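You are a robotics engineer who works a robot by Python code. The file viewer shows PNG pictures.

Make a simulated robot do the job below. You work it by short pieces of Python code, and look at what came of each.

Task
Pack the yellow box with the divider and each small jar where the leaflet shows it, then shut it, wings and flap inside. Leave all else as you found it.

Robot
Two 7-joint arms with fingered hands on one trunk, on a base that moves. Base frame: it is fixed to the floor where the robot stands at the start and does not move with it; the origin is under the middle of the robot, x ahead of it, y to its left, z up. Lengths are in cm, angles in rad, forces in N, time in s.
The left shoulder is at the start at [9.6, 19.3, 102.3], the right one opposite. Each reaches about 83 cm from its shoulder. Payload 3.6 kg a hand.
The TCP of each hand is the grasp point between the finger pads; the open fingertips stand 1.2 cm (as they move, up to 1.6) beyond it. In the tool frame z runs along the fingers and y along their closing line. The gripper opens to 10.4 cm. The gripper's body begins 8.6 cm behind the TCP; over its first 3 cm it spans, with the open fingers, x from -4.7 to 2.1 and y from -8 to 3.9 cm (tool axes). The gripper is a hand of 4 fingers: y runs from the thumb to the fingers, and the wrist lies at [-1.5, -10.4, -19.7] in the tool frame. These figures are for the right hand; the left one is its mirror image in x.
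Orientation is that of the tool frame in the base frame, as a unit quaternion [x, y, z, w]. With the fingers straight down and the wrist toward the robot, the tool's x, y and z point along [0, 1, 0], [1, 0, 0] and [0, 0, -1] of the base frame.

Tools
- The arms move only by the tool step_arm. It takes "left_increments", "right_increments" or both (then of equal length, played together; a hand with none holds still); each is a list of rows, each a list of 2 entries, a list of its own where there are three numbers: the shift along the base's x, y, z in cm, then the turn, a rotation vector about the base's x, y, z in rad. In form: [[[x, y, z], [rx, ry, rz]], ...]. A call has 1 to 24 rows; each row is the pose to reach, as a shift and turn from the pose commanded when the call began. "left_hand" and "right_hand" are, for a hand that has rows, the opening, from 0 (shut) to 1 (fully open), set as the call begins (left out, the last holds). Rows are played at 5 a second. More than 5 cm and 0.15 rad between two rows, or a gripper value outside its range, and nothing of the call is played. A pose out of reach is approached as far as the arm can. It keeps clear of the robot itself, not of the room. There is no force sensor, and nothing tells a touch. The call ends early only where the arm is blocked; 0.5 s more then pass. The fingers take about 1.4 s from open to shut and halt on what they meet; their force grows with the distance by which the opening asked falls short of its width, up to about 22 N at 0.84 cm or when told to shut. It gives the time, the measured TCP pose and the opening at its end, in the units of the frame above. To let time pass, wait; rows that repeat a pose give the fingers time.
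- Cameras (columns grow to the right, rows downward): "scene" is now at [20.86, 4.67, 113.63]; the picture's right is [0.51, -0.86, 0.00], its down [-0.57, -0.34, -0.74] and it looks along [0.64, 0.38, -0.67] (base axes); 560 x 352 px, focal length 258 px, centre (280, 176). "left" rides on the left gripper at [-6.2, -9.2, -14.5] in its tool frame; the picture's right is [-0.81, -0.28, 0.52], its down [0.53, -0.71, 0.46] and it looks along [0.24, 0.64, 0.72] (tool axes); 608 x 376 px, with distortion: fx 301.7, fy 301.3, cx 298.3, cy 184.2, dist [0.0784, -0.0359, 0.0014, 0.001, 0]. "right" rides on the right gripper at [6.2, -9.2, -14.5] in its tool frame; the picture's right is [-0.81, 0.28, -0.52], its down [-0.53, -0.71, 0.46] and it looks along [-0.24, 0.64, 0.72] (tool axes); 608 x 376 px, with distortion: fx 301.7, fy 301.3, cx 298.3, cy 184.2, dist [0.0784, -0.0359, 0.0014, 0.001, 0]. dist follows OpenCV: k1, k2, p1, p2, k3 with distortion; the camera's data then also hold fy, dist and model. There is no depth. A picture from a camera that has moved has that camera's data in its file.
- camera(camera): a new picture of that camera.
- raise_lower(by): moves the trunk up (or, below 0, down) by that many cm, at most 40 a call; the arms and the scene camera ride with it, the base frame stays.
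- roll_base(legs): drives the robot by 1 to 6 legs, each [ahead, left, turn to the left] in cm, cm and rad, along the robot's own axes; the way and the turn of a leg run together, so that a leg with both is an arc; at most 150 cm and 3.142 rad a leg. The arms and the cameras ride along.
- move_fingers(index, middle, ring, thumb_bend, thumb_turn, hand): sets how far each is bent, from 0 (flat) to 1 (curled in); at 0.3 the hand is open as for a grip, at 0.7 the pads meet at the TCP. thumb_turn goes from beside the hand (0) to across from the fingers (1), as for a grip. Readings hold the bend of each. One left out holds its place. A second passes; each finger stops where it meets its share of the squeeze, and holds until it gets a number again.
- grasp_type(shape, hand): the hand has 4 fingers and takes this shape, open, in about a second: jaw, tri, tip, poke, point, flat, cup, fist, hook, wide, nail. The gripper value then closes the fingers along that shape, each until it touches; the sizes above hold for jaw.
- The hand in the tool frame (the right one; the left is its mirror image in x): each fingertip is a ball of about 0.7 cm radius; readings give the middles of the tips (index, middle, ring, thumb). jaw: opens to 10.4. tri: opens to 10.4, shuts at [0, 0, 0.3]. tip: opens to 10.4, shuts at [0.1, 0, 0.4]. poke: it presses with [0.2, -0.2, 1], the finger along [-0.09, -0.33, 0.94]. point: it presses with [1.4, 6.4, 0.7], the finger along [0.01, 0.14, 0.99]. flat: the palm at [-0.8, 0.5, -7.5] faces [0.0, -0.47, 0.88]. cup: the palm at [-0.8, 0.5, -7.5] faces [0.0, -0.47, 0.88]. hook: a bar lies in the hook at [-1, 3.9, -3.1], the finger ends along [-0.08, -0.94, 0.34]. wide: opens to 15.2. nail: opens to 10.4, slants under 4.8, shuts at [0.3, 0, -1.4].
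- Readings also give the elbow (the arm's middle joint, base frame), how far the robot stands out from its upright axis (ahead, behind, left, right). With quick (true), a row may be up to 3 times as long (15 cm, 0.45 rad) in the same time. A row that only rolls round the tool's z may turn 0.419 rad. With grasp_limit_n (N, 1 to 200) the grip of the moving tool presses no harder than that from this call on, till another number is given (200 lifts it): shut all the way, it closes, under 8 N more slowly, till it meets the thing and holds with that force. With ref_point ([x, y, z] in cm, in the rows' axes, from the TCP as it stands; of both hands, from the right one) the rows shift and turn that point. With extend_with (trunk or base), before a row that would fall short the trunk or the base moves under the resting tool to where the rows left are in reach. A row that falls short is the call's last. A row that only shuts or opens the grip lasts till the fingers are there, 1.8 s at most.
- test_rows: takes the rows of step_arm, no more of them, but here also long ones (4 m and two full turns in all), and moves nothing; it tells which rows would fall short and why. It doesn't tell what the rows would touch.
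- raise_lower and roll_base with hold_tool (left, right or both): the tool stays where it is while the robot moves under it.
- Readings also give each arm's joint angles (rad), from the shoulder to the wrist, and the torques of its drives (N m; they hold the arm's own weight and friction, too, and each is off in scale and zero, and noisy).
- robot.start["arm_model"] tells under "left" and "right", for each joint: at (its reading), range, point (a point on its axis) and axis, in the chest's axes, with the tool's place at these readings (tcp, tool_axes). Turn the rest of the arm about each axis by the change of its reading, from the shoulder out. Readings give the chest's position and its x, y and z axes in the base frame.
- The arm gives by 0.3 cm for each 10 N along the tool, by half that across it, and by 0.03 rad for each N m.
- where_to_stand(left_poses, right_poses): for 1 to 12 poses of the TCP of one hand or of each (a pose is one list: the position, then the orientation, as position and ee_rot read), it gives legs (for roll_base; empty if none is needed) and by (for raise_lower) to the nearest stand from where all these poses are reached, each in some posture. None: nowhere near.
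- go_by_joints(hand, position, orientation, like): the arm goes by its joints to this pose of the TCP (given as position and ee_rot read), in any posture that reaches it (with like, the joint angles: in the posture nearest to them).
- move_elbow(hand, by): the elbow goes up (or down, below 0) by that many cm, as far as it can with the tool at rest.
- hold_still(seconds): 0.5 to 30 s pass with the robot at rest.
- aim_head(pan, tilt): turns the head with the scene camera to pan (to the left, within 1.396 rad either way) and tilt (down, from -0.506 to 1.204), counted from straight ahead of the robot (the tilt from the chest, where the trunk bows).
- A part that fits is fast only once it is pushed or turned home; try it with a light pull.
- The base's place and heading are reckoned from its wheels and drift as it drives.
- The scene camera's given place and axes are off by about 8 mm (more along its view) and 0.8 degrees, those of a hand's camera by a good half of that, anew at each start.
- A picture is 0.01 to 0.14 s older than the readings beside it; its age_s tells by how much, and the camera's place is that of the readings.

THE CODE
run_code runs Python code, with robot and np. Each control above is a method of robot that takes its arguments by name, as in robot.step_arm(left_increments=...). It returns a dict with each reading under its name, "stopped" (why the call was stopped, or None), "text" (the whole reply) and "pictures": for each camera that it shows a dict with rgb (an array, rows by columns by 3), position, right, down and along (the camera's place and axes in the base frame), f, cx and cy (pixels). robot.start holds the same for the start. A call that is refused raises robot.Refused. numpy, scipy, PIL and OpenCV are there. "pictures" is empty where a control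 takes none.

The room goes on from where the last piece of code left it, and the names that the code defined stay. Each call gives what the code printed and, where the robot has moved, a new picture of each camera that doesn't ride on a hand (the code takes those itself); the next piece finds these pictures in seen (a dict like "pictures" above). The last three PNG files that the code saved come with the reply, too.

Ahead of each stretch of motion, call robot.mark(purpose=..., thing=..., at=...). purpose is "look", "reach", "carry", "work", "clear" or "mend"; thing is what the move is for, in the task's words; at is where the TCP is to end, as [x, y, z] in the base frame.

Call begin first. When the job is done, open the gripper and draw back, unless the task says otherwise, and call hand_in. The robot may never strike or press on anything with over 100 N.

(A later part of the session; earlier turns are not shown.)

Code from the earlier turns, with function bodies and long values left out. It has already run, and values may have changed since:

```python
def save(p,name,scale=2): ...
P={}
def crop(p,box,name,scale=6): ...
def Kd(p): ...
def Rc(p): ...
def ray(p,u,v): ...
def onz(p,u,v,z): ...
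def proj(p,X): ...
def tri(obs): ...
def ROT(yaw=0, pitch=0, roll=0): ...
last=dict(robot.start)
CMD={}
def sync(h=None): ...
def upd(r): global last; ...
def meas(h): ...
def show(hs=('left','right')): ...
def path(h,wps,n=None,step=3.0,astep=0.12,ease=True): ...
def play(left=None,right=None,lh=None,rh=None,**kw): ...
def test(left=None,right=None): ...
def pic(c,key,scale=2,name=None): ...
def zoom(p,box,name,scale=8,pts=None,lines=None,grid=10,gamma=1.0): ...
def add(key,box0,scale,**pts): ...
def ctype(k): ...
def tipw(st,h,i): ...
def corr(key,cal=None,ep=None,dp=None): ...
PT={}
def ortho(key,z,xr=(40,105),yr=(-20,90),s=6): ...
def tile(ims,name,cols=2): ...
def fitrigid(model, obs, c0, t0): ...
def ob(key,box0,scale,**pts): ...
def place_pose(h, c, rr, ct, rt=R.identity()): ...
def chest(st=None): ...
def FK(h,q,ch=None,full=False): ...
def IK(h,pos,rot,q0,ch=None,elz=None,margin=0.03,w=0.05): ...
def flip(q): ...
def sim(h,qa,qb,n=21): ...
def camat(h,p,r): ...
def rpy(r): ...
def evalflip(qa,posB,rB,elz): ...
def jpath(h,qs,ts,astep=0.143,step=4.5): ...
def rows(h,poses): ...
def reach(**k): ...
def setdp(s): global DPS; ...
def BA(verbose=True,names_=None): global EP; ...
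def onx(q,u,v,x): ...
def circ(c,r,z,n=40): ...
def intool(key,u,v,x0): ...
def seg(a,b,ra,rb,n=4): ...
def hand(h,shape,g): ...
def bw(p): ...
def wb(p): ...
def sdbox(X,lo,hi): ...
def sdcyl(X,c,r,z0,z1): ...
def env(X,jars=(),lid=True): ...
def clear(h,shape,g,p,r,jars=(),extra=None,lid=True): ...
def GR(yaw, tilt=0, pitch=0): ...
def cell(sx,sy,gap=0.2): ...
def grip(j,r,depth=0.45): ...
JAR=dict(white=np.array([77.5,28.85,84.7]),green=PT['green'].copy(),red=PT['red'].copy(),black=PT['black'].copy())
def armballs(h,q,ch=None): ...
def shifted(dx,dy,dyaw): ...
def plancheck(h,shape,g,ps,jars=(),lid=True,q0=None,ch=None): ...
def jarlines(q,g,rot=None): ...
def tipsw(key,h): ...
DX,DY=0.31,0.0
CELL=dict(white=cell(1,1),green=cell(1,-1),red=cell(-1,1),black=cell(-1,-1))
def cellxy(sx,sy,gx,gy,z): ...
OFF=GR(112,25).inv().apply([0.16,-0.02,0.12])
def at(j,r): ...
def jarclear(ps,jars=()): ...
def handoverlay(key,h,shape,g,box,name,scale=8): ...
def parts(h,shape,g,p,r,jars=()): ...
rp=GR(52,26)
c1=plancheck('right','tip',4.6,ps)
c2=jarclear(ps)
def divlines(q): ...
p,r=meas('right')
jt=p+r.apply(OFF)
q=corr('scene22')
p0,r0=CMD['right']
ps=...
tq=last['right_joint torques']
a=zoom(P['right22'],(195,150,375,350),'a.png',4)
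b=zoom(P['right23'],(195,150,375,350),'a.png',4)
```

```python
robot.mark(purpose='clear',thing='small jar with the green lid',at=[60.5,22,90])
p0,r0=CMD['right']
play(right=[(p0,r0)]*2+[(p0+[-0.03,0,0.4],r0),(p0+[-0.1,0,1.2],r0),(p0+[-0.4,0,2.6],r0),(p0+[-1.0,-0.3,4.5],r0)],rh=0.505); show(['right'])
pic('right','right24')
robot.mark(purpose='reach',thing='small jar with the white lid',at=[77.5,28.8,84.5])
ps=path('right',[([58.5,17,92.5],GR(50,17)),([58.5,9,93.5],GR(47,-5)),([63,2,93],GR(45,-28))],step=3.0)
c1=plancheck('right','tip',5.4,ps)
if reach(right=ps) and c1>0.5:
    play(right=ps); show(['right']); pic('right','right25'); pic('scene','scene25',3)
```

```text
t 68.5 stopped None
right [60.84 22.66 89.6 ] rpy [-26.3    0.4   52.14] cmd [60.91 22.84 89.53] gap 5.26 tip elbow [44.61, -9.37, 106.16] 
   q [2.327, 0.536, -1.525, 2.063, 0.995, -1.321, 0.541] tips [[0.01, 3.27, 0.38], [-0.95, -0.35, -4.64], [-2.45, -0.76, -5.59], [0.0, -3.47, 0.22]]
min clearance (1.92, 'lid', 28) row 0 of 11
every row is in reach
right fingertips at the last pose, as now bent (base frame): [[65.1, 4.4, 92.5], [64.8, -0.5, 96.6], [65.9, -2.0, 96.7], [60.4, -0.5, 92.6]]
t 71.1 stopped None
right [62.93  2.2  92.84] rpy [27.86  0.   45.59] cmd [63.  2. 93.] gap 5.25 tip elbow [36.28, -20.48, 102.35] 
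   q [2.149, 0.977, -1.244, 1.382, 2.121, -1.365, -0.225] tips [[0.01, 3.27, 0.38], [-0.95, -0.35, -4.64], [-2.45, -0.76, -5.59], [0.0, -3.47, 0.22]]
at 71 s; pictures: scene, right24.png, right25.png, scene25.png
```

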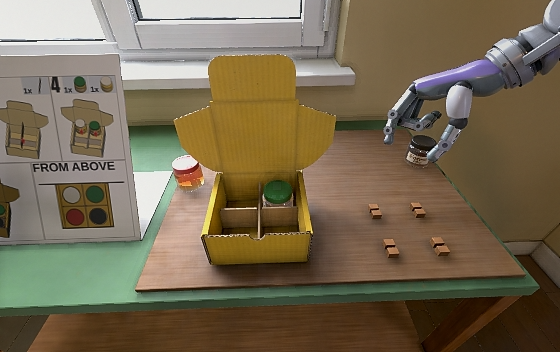

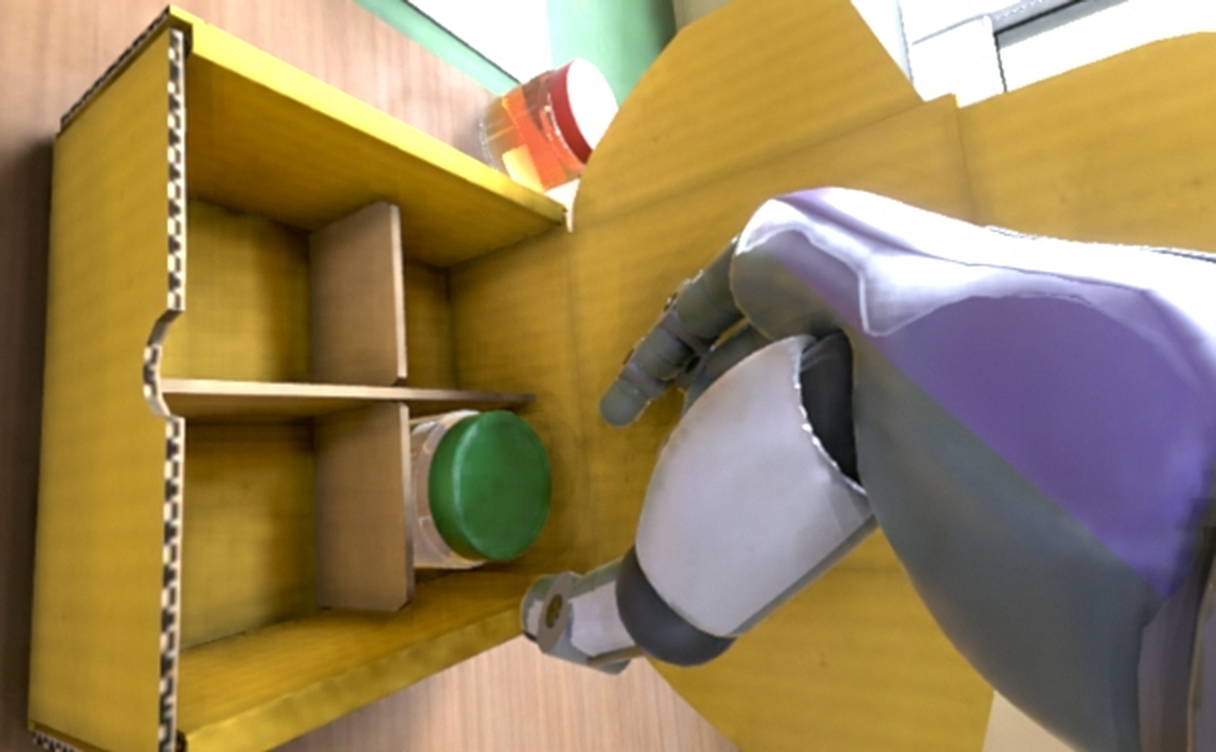

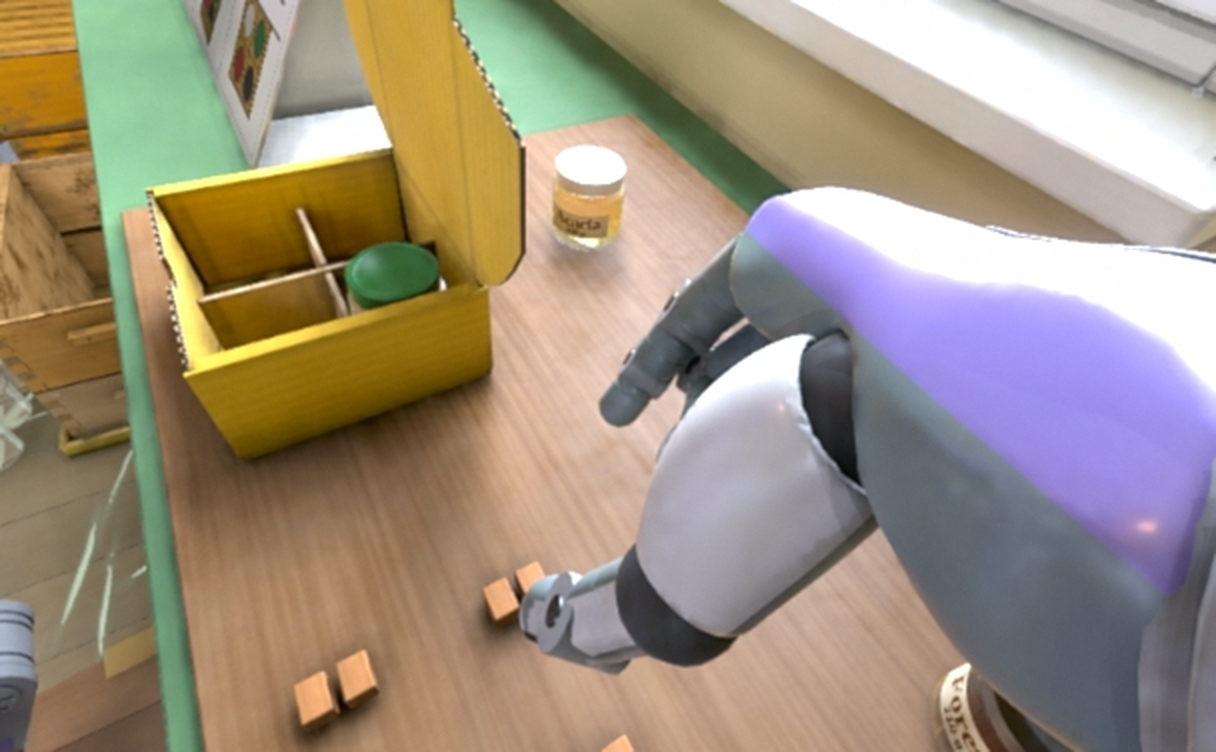

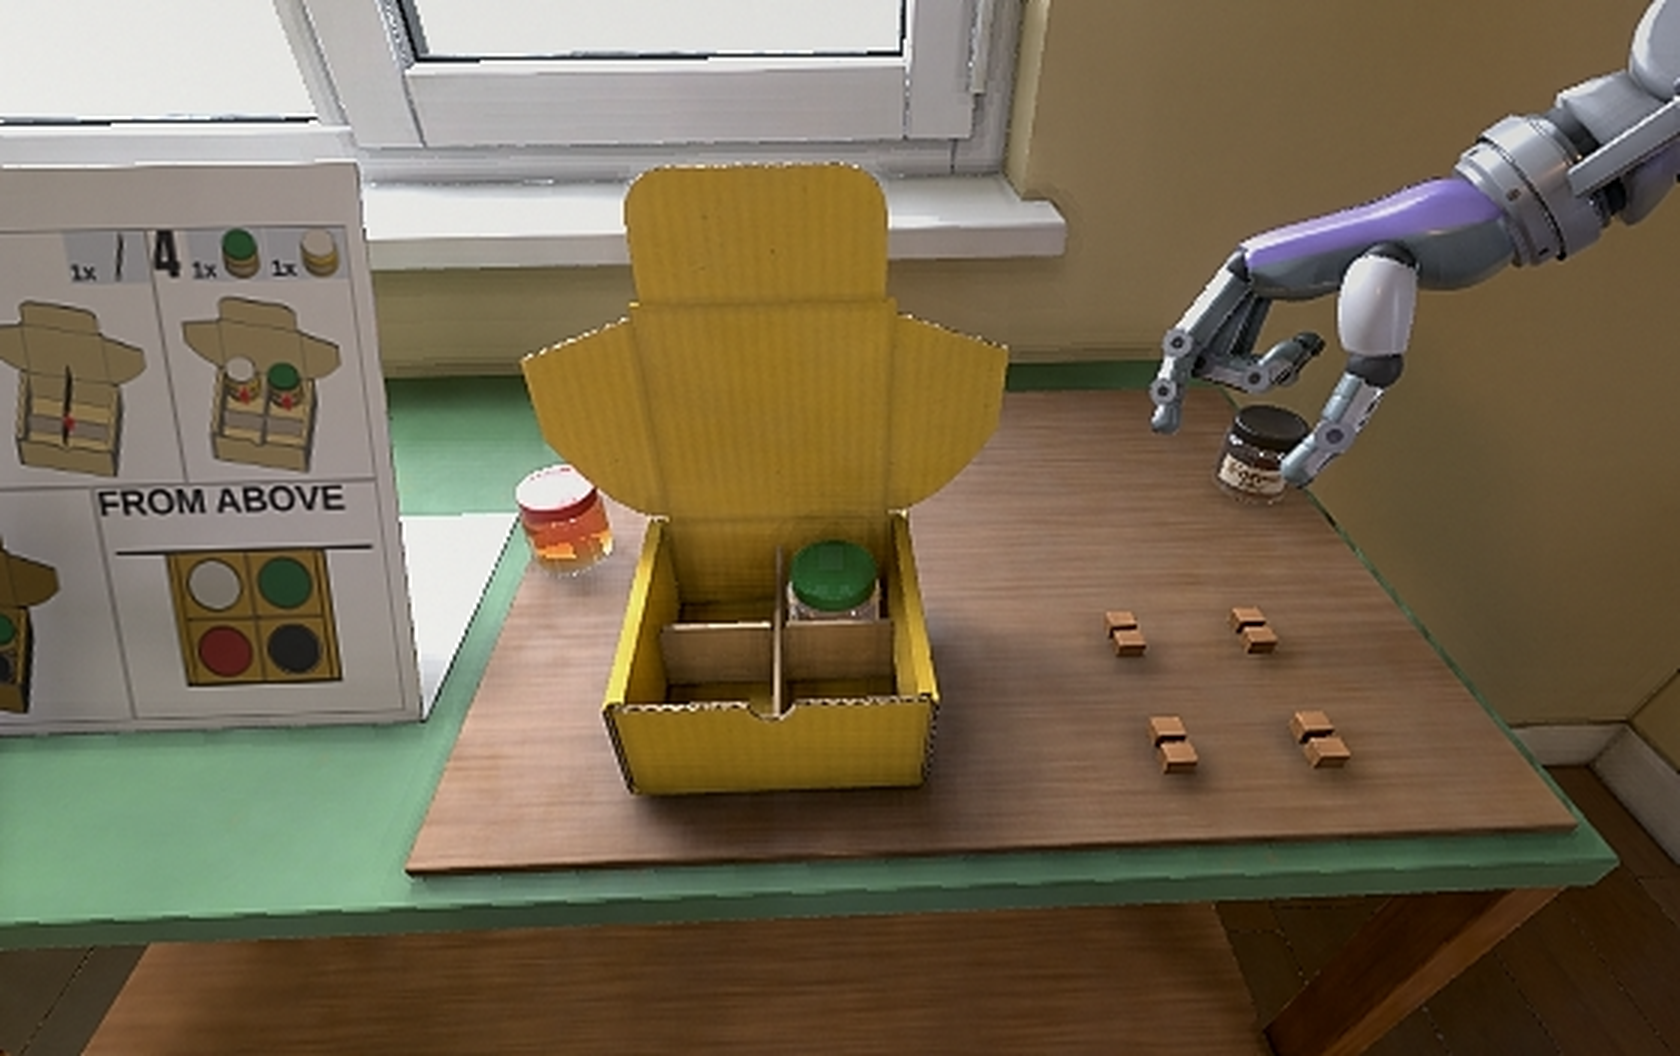

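```python
print('white',onz(corr('right25'),591/2,164/2,84.68),tri([(corr('right25'),591/2,164/2),(corr('right13'),133,155.5)]))
print('green in box',wb(onz(corr('scene25'),833/3,568/3,85.0))-[DX,DY,0])
for key,(u,v) in (('right14',(25,178)),('right18',(30,100)),('right25',(19,340))):
    print(key,[onz(corr(key),u,v,z).round(1).tolist() for z in (10,20,30,40,50)])
print(tri([(corr('right14'),25,178),(corr('right18'),30,100),(corr('right25'),19,340)]))
print('shelf edge',[onz(corr('scene0'),u,v,z).round(1).tolist() for u,v in ((156,260),(340,350)) for z in (10,15,20)])
print('mid shelf edge',[onz(corr('scene0'),u,v,z).round(1).tolist() for u,v in ((126,216),(350,340)) for z in (40,45,50)])
```

```text
white [77.96 29.13 84.68] (array([77.85, 29.16, 84.58]), [0.15, 0.15])
green in box [ 3.05 -3.14 85.  ]
right14 [[11.3, 49.4, 10.0], [15.4, 46.0, 20.0], [19.5, 42.5, 30.0], [23.6, 39.1, 40.0], [27.7, 35.7, 50.0]]
right18 [[10.7, 54.0, 10.0], [14.9, 49.4, 20.0], [19.1, 44.7, 30.0], [23.2, 40.0, 40.0], [27.4, 35.3, 50.0]]
right25 [[9.3, 48.0, 10.0], [14.2, 42.6, 20.0], [19.2, 37.2, 30.0], [24.1, 31.8, 40.0], [29.0, 26.4, 50.0]]
(array([12.11, 48.74, 13.81]), [0.89, 3.27, 2.85])
shelf edge [[46.6, 83.6, 10.0], [45.4, 79.8, 15.0], [44.1, 76.0, 20.0], [54.7, 0.4, 10.0], [53.1, 0.6, 15.0], [51.5, 0.8, 20.0]]
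mid shelf edge [[46.0, 85.2, 40.0], [44.3, 79.8, 45.0], [42.6, 74.3, 50.0], [48.3, 0.2, 40.0], [46.4, 0.5, 45.0], [44.6, 0.8, 50.0]]
at 71 s; pictures: none, as the robot has not moved
```

```python
JAR['white']=np.array([77.85,29.12,84.68])
robot.mark(purpose='reach',thing='small jar with the white lid',at=[77.8,29.1,84.5])
r=upd(robot.roll_base(legs=[[7,0,0]],hold_tool='left')); print(r['stopped'],r['robot x, y, heading'],r['chest position']); sync(); show()
pic('right','right26'); pic('scene','scene26',3)
```

```text
None [13.8, 23.15, 0.0] [21.69, 23.03, 103.84]
t 73.2 stopped None
left [44.91 67.19 94.01] rpy [ 0.    0.   -0.32] cmd [44.91 67.19 94.01] gap 10.39 jaw elbow [16.66, 70.66, 90.86] 
   q [0.065, 1.03, 1.452, 2.274, 1.553, -1.826, 0.171] tips [[-0.64, 5.84, 0.29], [1.11, 5.86, 0.41], [2.78, 6.03, 0.01], [-0.04, -5.88, 0.24]]
right [69.68  2.1  92.96] rpy [27.77 -0.   45.43] cmd [69.68  2.1  92.96] gap 5.25 tip elbow [43.08, -20.51, 102.35] 
   q [2.149, 0.977, -1.244, 1.384, 2.117, -1.363, -0.223] tips [[0.01, 3.27, 0.38], [-0.95, -0.35, -4.64], [-2.45, -0.76, -5.59], [0.0, -3.47, 0.22]]
at 73 s; pictures: scene, right26.png, scene26.png
```

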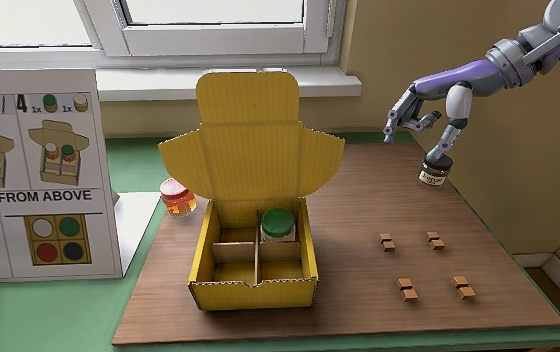

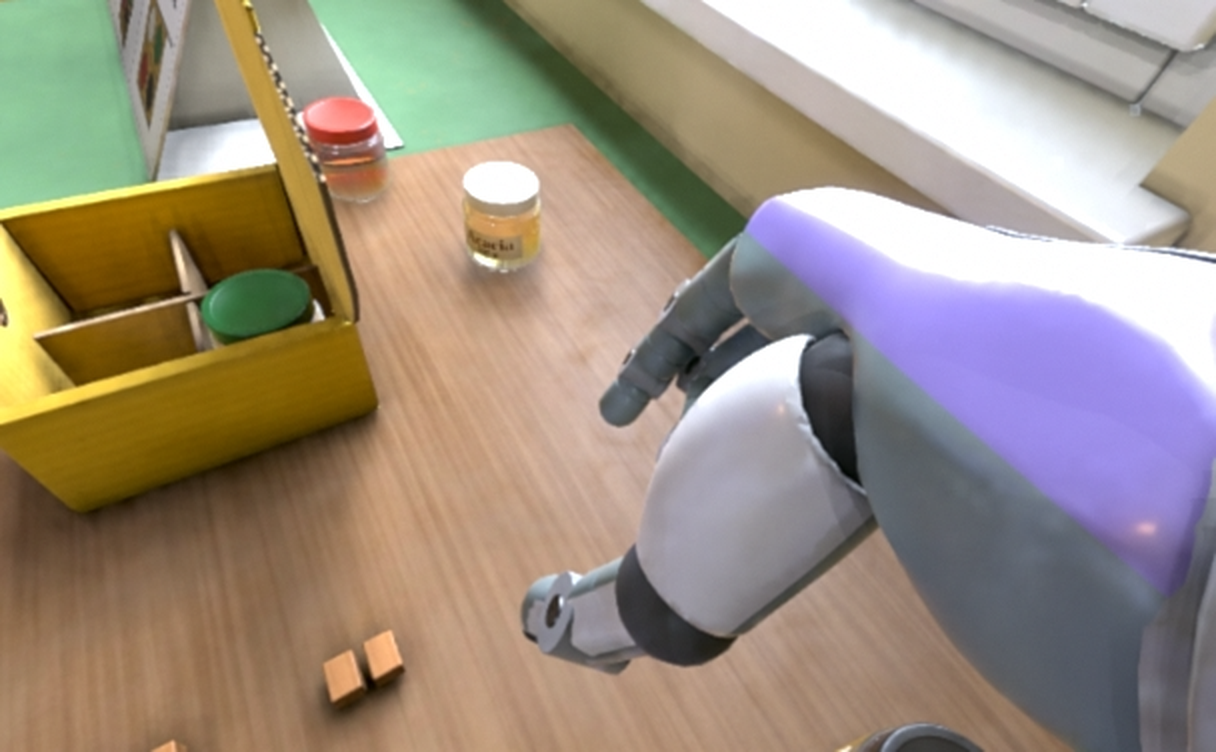

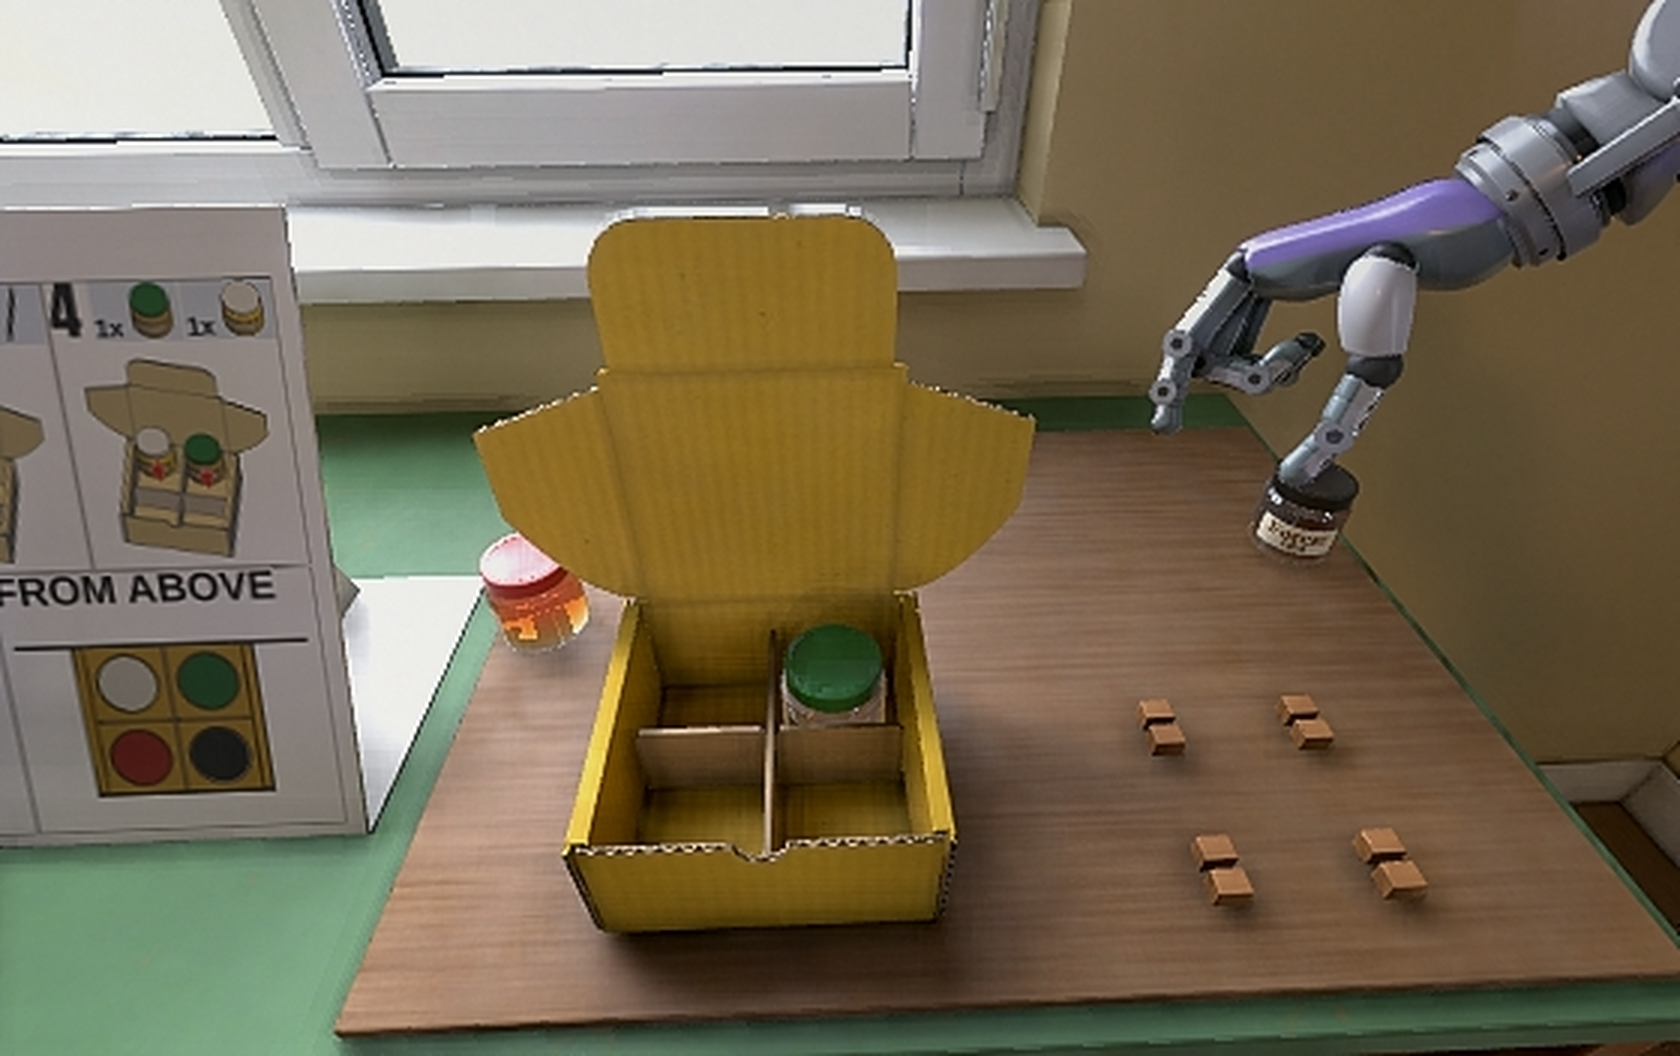

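```python
s=corr('scene26'); q=corr('right26')
zoom(P['scene26'],(150,110,360,320),'a.png',6,lines=divlines(s),pts=proj(s,[PT[n] for n in ('wingL','wingR','lidTL','lidTR','fbl','fbr','wLfo','wRfo','notchL','notchR','red','hingeL','hingeR')]),grid=0,gamma=0.8)
zoom(P['right26'],(0,30,300,270),'b.png',4,lines=divlines(q)+jarlines(q,JAR['white'])+jarlines(q,JAR['red']),pts=proj(q,[PT[n] for n in ('wRbo','wLbo','leafFoot')]),grid=0,gamma=0.8)
def armclear(h,ps,elz,q0=None):
    q=np.array(last[h+'_joint angles']) if q0 is None else q0; out=[]
    for p,r in ps:
        q,e=IK(h,p,r,q,elz=elz); A=armballs(h,q); D=env(A[:,:3]); out.append(round(float(min((D[k]-A[:,3]).min() for k in ('lid','leaf'))),1))
    print('arm clearance',out,'q',q,'e',round(e,2)); return min(out)
r=GR(46,-30); pw=grip(JAR['white'],r,0.5)
ps=path('right',[([75.5,12,91.5],r),(pw+[0,-1.5,4.5],r),(pw+[0,0,2.5],r)],step=2.8)
plancheck('right','tip',7,ps)
for elz in (98,102,106,110): armclear('right',ps+[(pw,r)],elz)
test(right=ps+[(pw,r)])
```

```text
min clearance (4.6, 'lid', 67) row 11 of 13
arm clearance [22.8, 21.4, 19.7, 17.8, 15.7, 13.5, 11.1, 8.7, 6.5, 4.7, 3.3, 2.3, 1.4, 0.8] q [ 2.03  0.23 -1.22  0.92  1.82 -1.13 -0.09] e 0.0
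arm clearance [23.6, 22.2, 20.5, 18.6, 16.6, 14.5, 12.3, 10.0, 7.8, 6.1, 4.7, 3.6, 2.6, 1.7] q [ 2.19  0.26 -1.61  0.91  2.21 -0.97 -0.18] e 0.0
arm clearance [24.1, 22.7, 21.0, 19.2, 17.2, 15.1, 12.9, 10.7, 8.8, 7.1, 5.8, 4.7, 3.6, 2.4] q [ 2.36  0.22 -2.    0.91  2.66 -0.86 -0.35] e 0.0
arm clearance [24.4, 23.0, 21.3, 19.5, 17.5, 15.4, 13.2, 11.1, 9.3, 7.8, 6.5, 5.4, 4.2, 2.7] q [ 2.43  0.2  -2.15  0.95  2.83 -0.81 -0.42] e 0.32
every row is in reach
right fingertips at the last pose, as now bent (base frame): [[80.2, 31.5, 84.1], [80.1, 26.6, 88.0], [81.2, 25.1, 88.0], [75.6, 26.6, 84.2]]
at 73 s; pictures: scene, a.png, b.png
```

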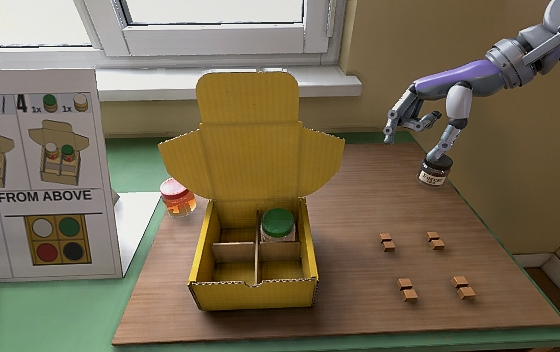

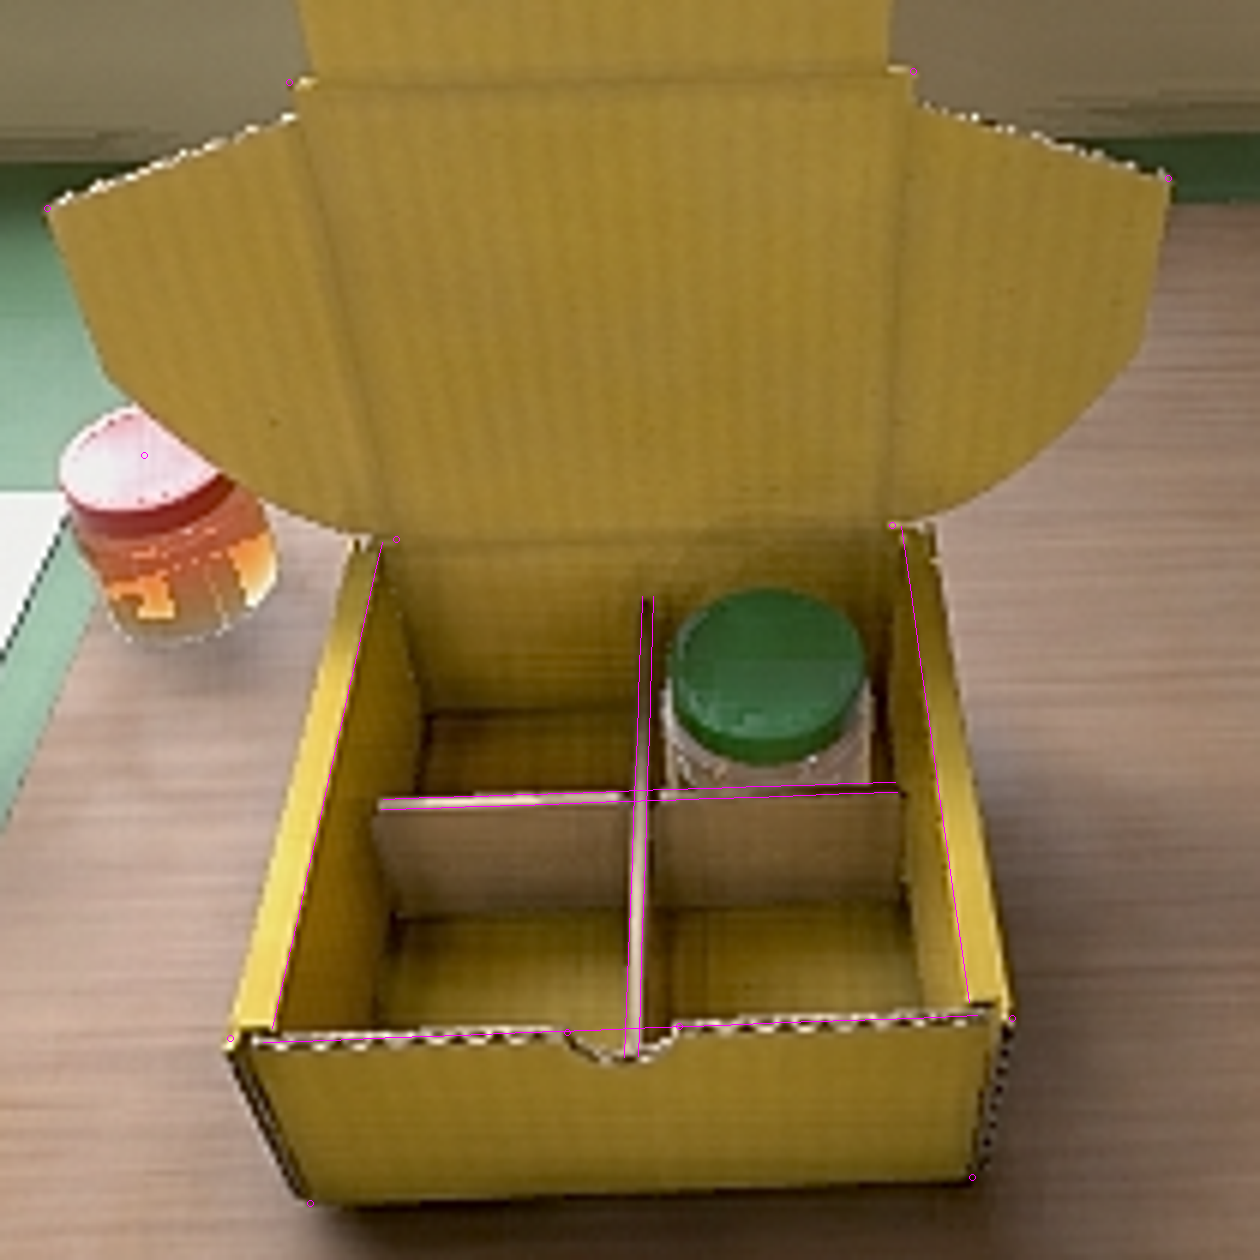

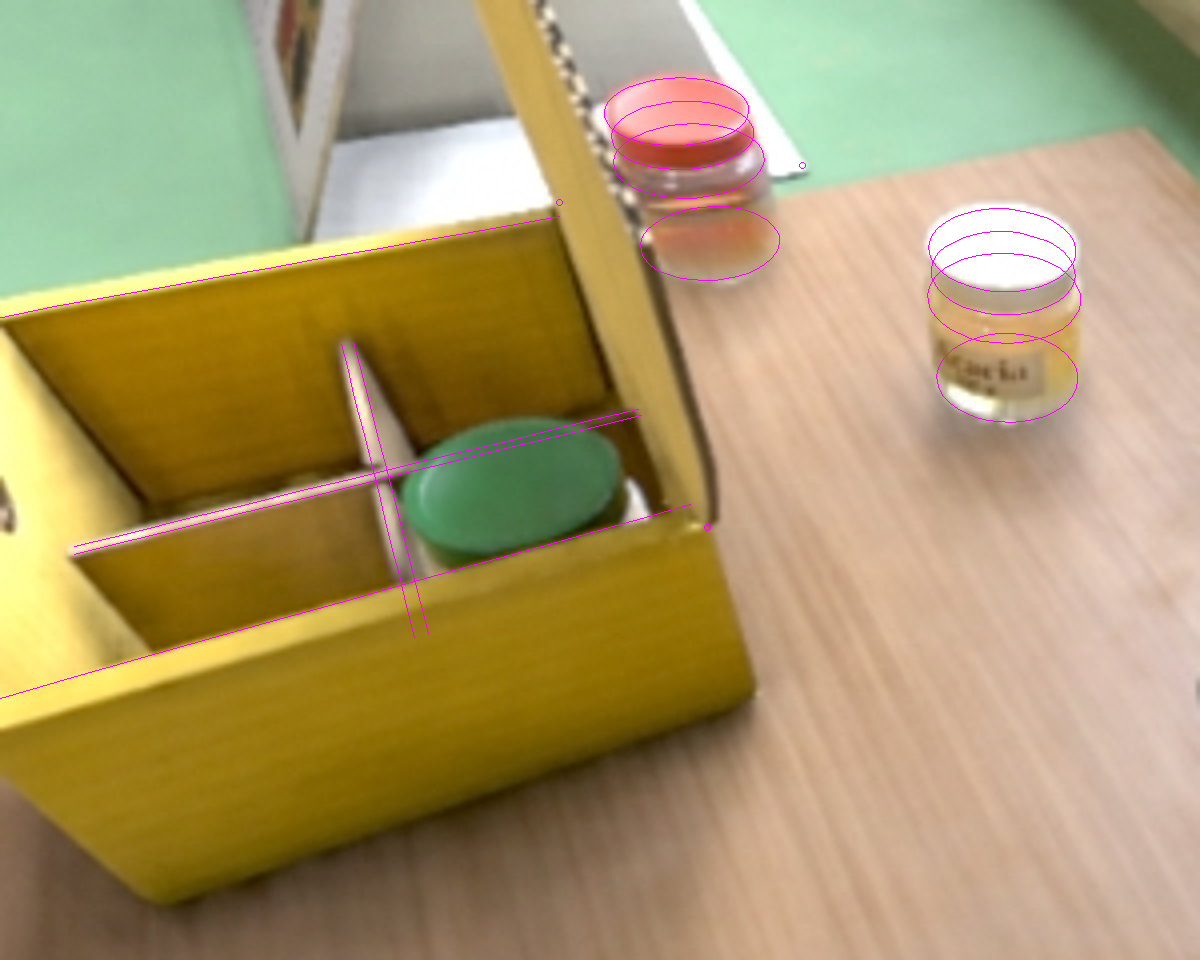

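```python
r=GR(46,-30); pw=grip(JAR['white'],r,0.5)
ps=path('right',[([75.5,12,91.5],r),(pw+[0,-1.5,4.5],r),(pw+[0,0,2.5],r)],step=2.8)
play(right=ps,rh=0.68); show(['right']); pic('right','right27'); pic('scene','scene27',3)
A=armballs('right',np.array(last['right_joint angles'])); print('arm clearance',(env(A[:,:3])['lid']-A[:,3]).round(1))
q=corr('right27'); zoom(P['right27'],(220,150,400,350),'a.png',6,lines=jarlines(q,JAR['white']),pts=proj(q,tipsw('right27','right')))
```

```text
t 76.2 stopped None
right [77.91 29.02 87.09] rpy [29.83 -0.28 46.3 ] cmd [77.98 29.   86.98] gap 7.06 tip elbow [54.29, -1.17, 100.5] 
   q [2.115, 0.255, -1.323, 0.93, 1.937, -1.11, -0.084] tips [[0.0, 4.22, 0.42], [-0.95, -0.35, -4.64], [-2.45, -0.76, -5.59], [0.01, -4.2, 0.32]]
arm clearance [ 5.8  3.3  2.4  2.8  4.7  7.9 10.8 13.3 13.2 17.9 23.9 30.6 37.7]
at 76 s; pictures: scene, right27.png, scene27.png, a.png
```

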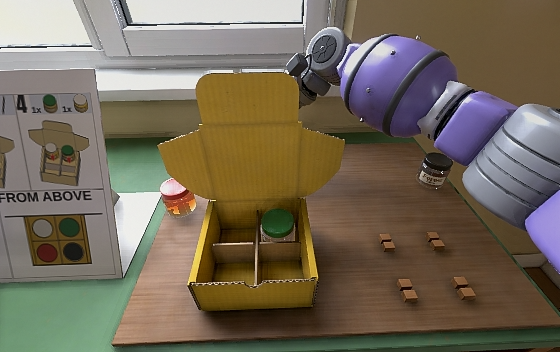

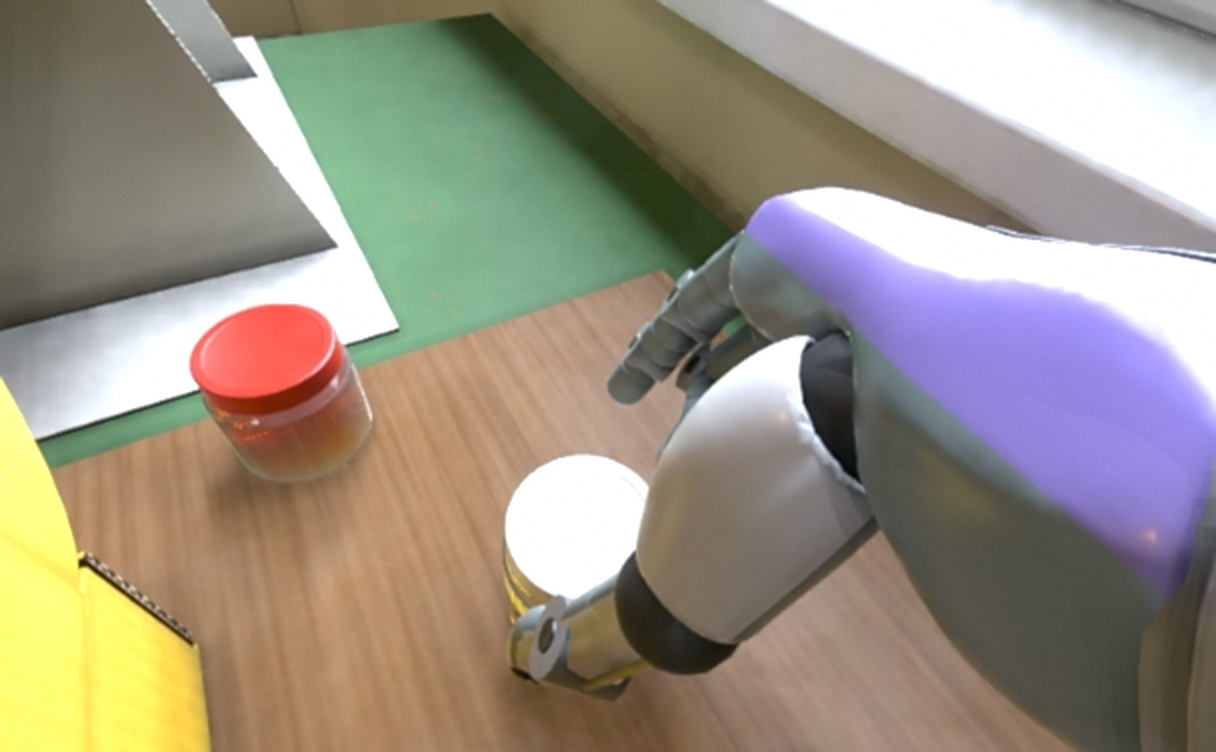

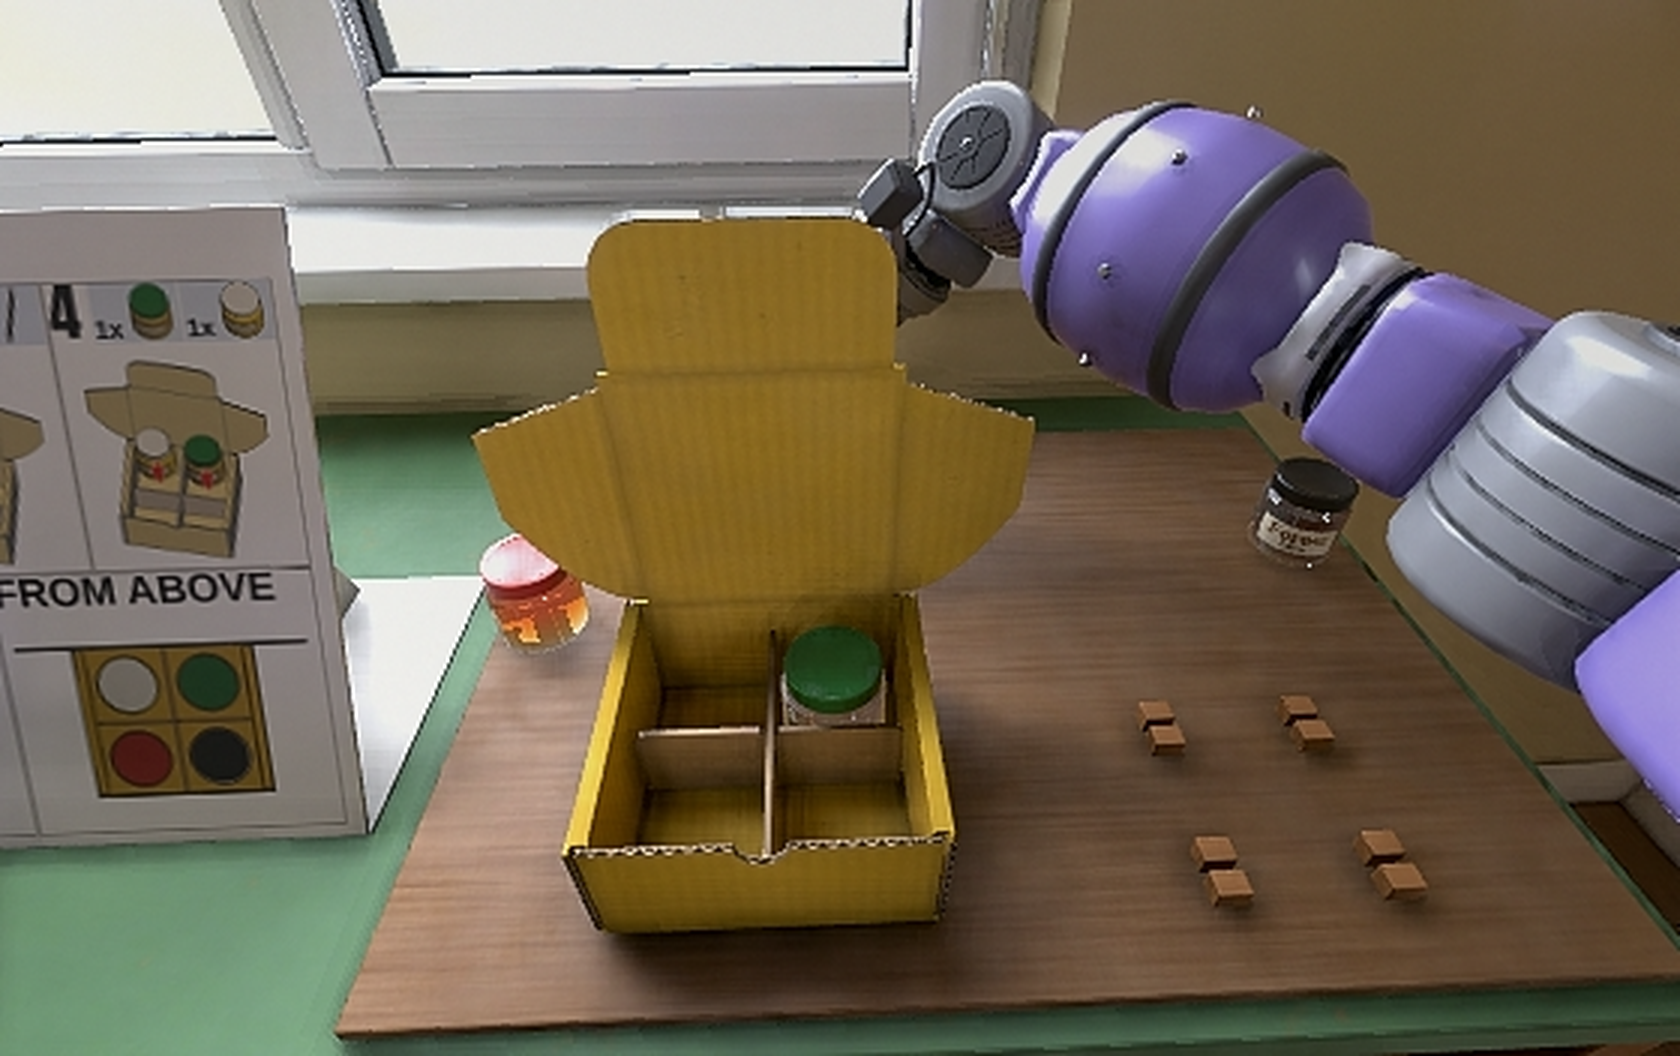

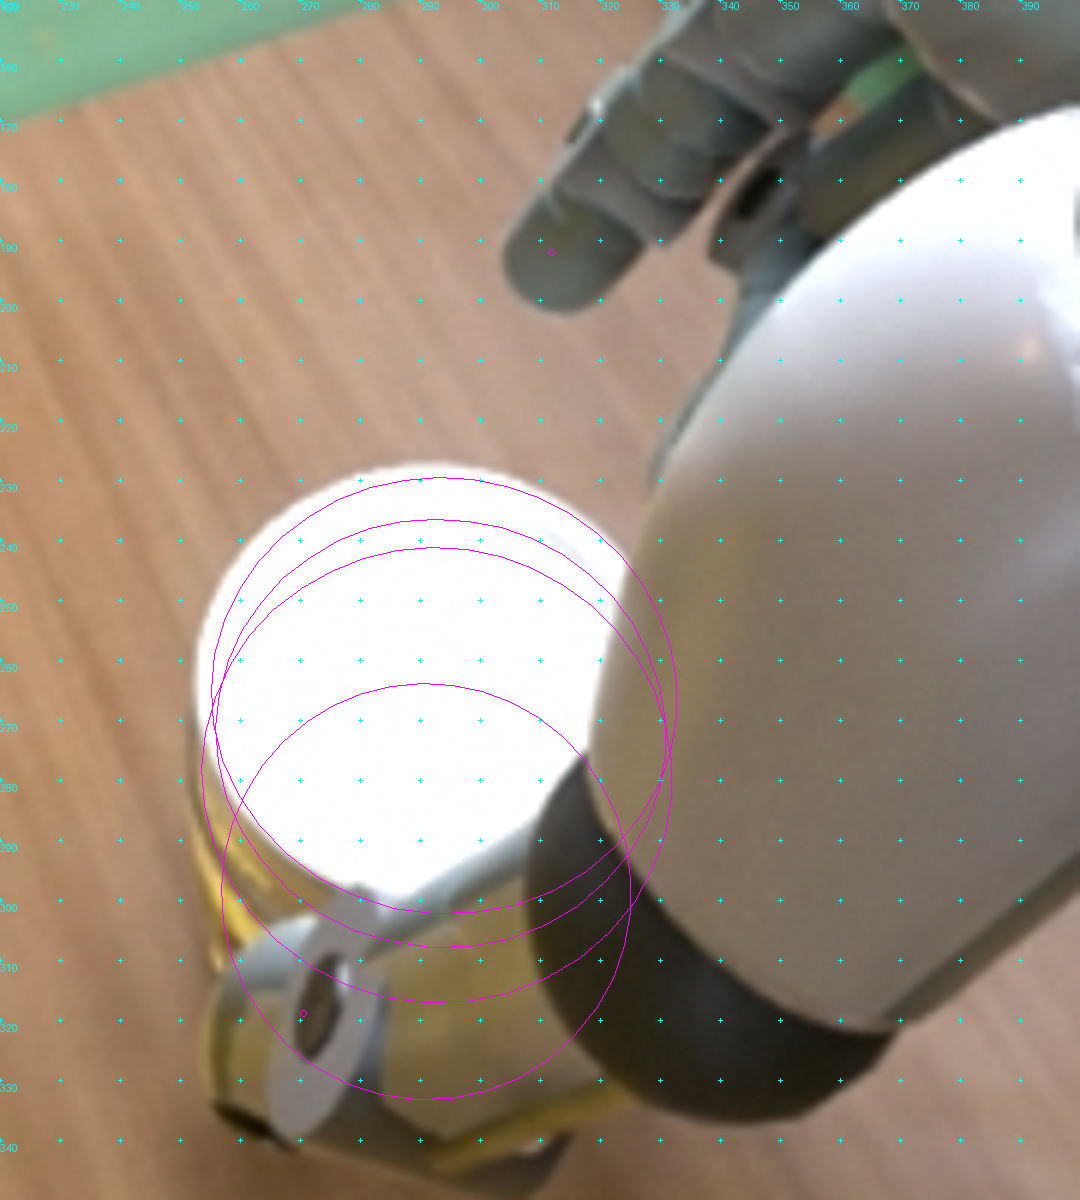

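```python
q=corr('right27'); c0=proj(q,JAR['white'])[0]; jw=onz(q,c0[0]-1.8,c0[1]-1.5,84.68); print(jw)
p,_=meas('right'); JAR['white']=jw
r=GR(46,-30); pw=grip(jw,r,0.55)
play(right=path('right',[(pw,r)],n=4)); show(['right'])
play(right=[CMD['right']],rh=0.0,grasp_limit_n=15); show(['right']); pic('right','right28')
pm,rm=meas('right'); OFF=r.inv().apply(jw-(pm+CMD['right'][0])/2-[0,0,0.05]); print(OFF)
robot.mark(purpose='carry',thing='small jar with the white lid',at=CELL['white'].round(1).tolist())
if last['right_finger_gap']>4.0:
    p0,r0=CMD['right']; play(right=path('right',[(p0+[0,-0.2,1.5],r0),(p0+[0,-2,4],r0)],step=1.5)); show(['right']); pic('right','right29')
    a=zoom(P['right28'],(220,150,400,350),'a.png',4); b=zoom(P['right29'],(220,150,400,350),'a.png',4); tile([a,b],'a.png')
```

```text
[77.79 29.26 84.68]
t 77.4 stopped None
right [77.99 29.08 84.5 ] rpy [30.08  0.09 46.24] cmd [77.92 29.14 84.43] gap 7.06 tip elbow [54.24, -1.03, 99.33] 
   q [2.077, 0.248, -1.353, 0.913, 1.955, -1.072, -0.122] tips [[0.0, 4.22, 0.42], [-0.95, -0.35, -4.64], [-2.45, -0.76, -5.59], [0.01, -4.2, 0.32]]
t 78.9 stopped None
right [78.   29.09 84.49] rpy [30.08  0.09 46.24] cmd [77.92 29.14 84.43] gap 4.46 tip elbow [54.24, -1.03, 99.33] 
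   q [2.077, 0.248, -1.353, 0.911, 1.955, -1.072, -0.122] tips [[-0.07, 2.84, 0.41], [-0.94, -0.36, -4.88], [-2.53, -0.74, -5.75], [0.01, -3.04, 0.36]]
[ 0.28 -0.01 -0.04]
t 80.1 stopped None
right [78.08 27.28 88.38] rpy [30.06  0.11 46.14] cmd [77.92 27.14 88.43] gap 4.16 tip elbow [54.03, -2.3, 101.31] 
   q [2.131, 0.284, -1.318, 0.932, 1.96, -1.143, -0.094] tips [[-0.07, 2.84, 0.41], [-0.88, -0.31, -5.77], [-2.47, -0.49, -6.5], [0.01, -3.04, 0.36]]
at 80 s; pictures: scene, right28.png, right29.png, a.png
```

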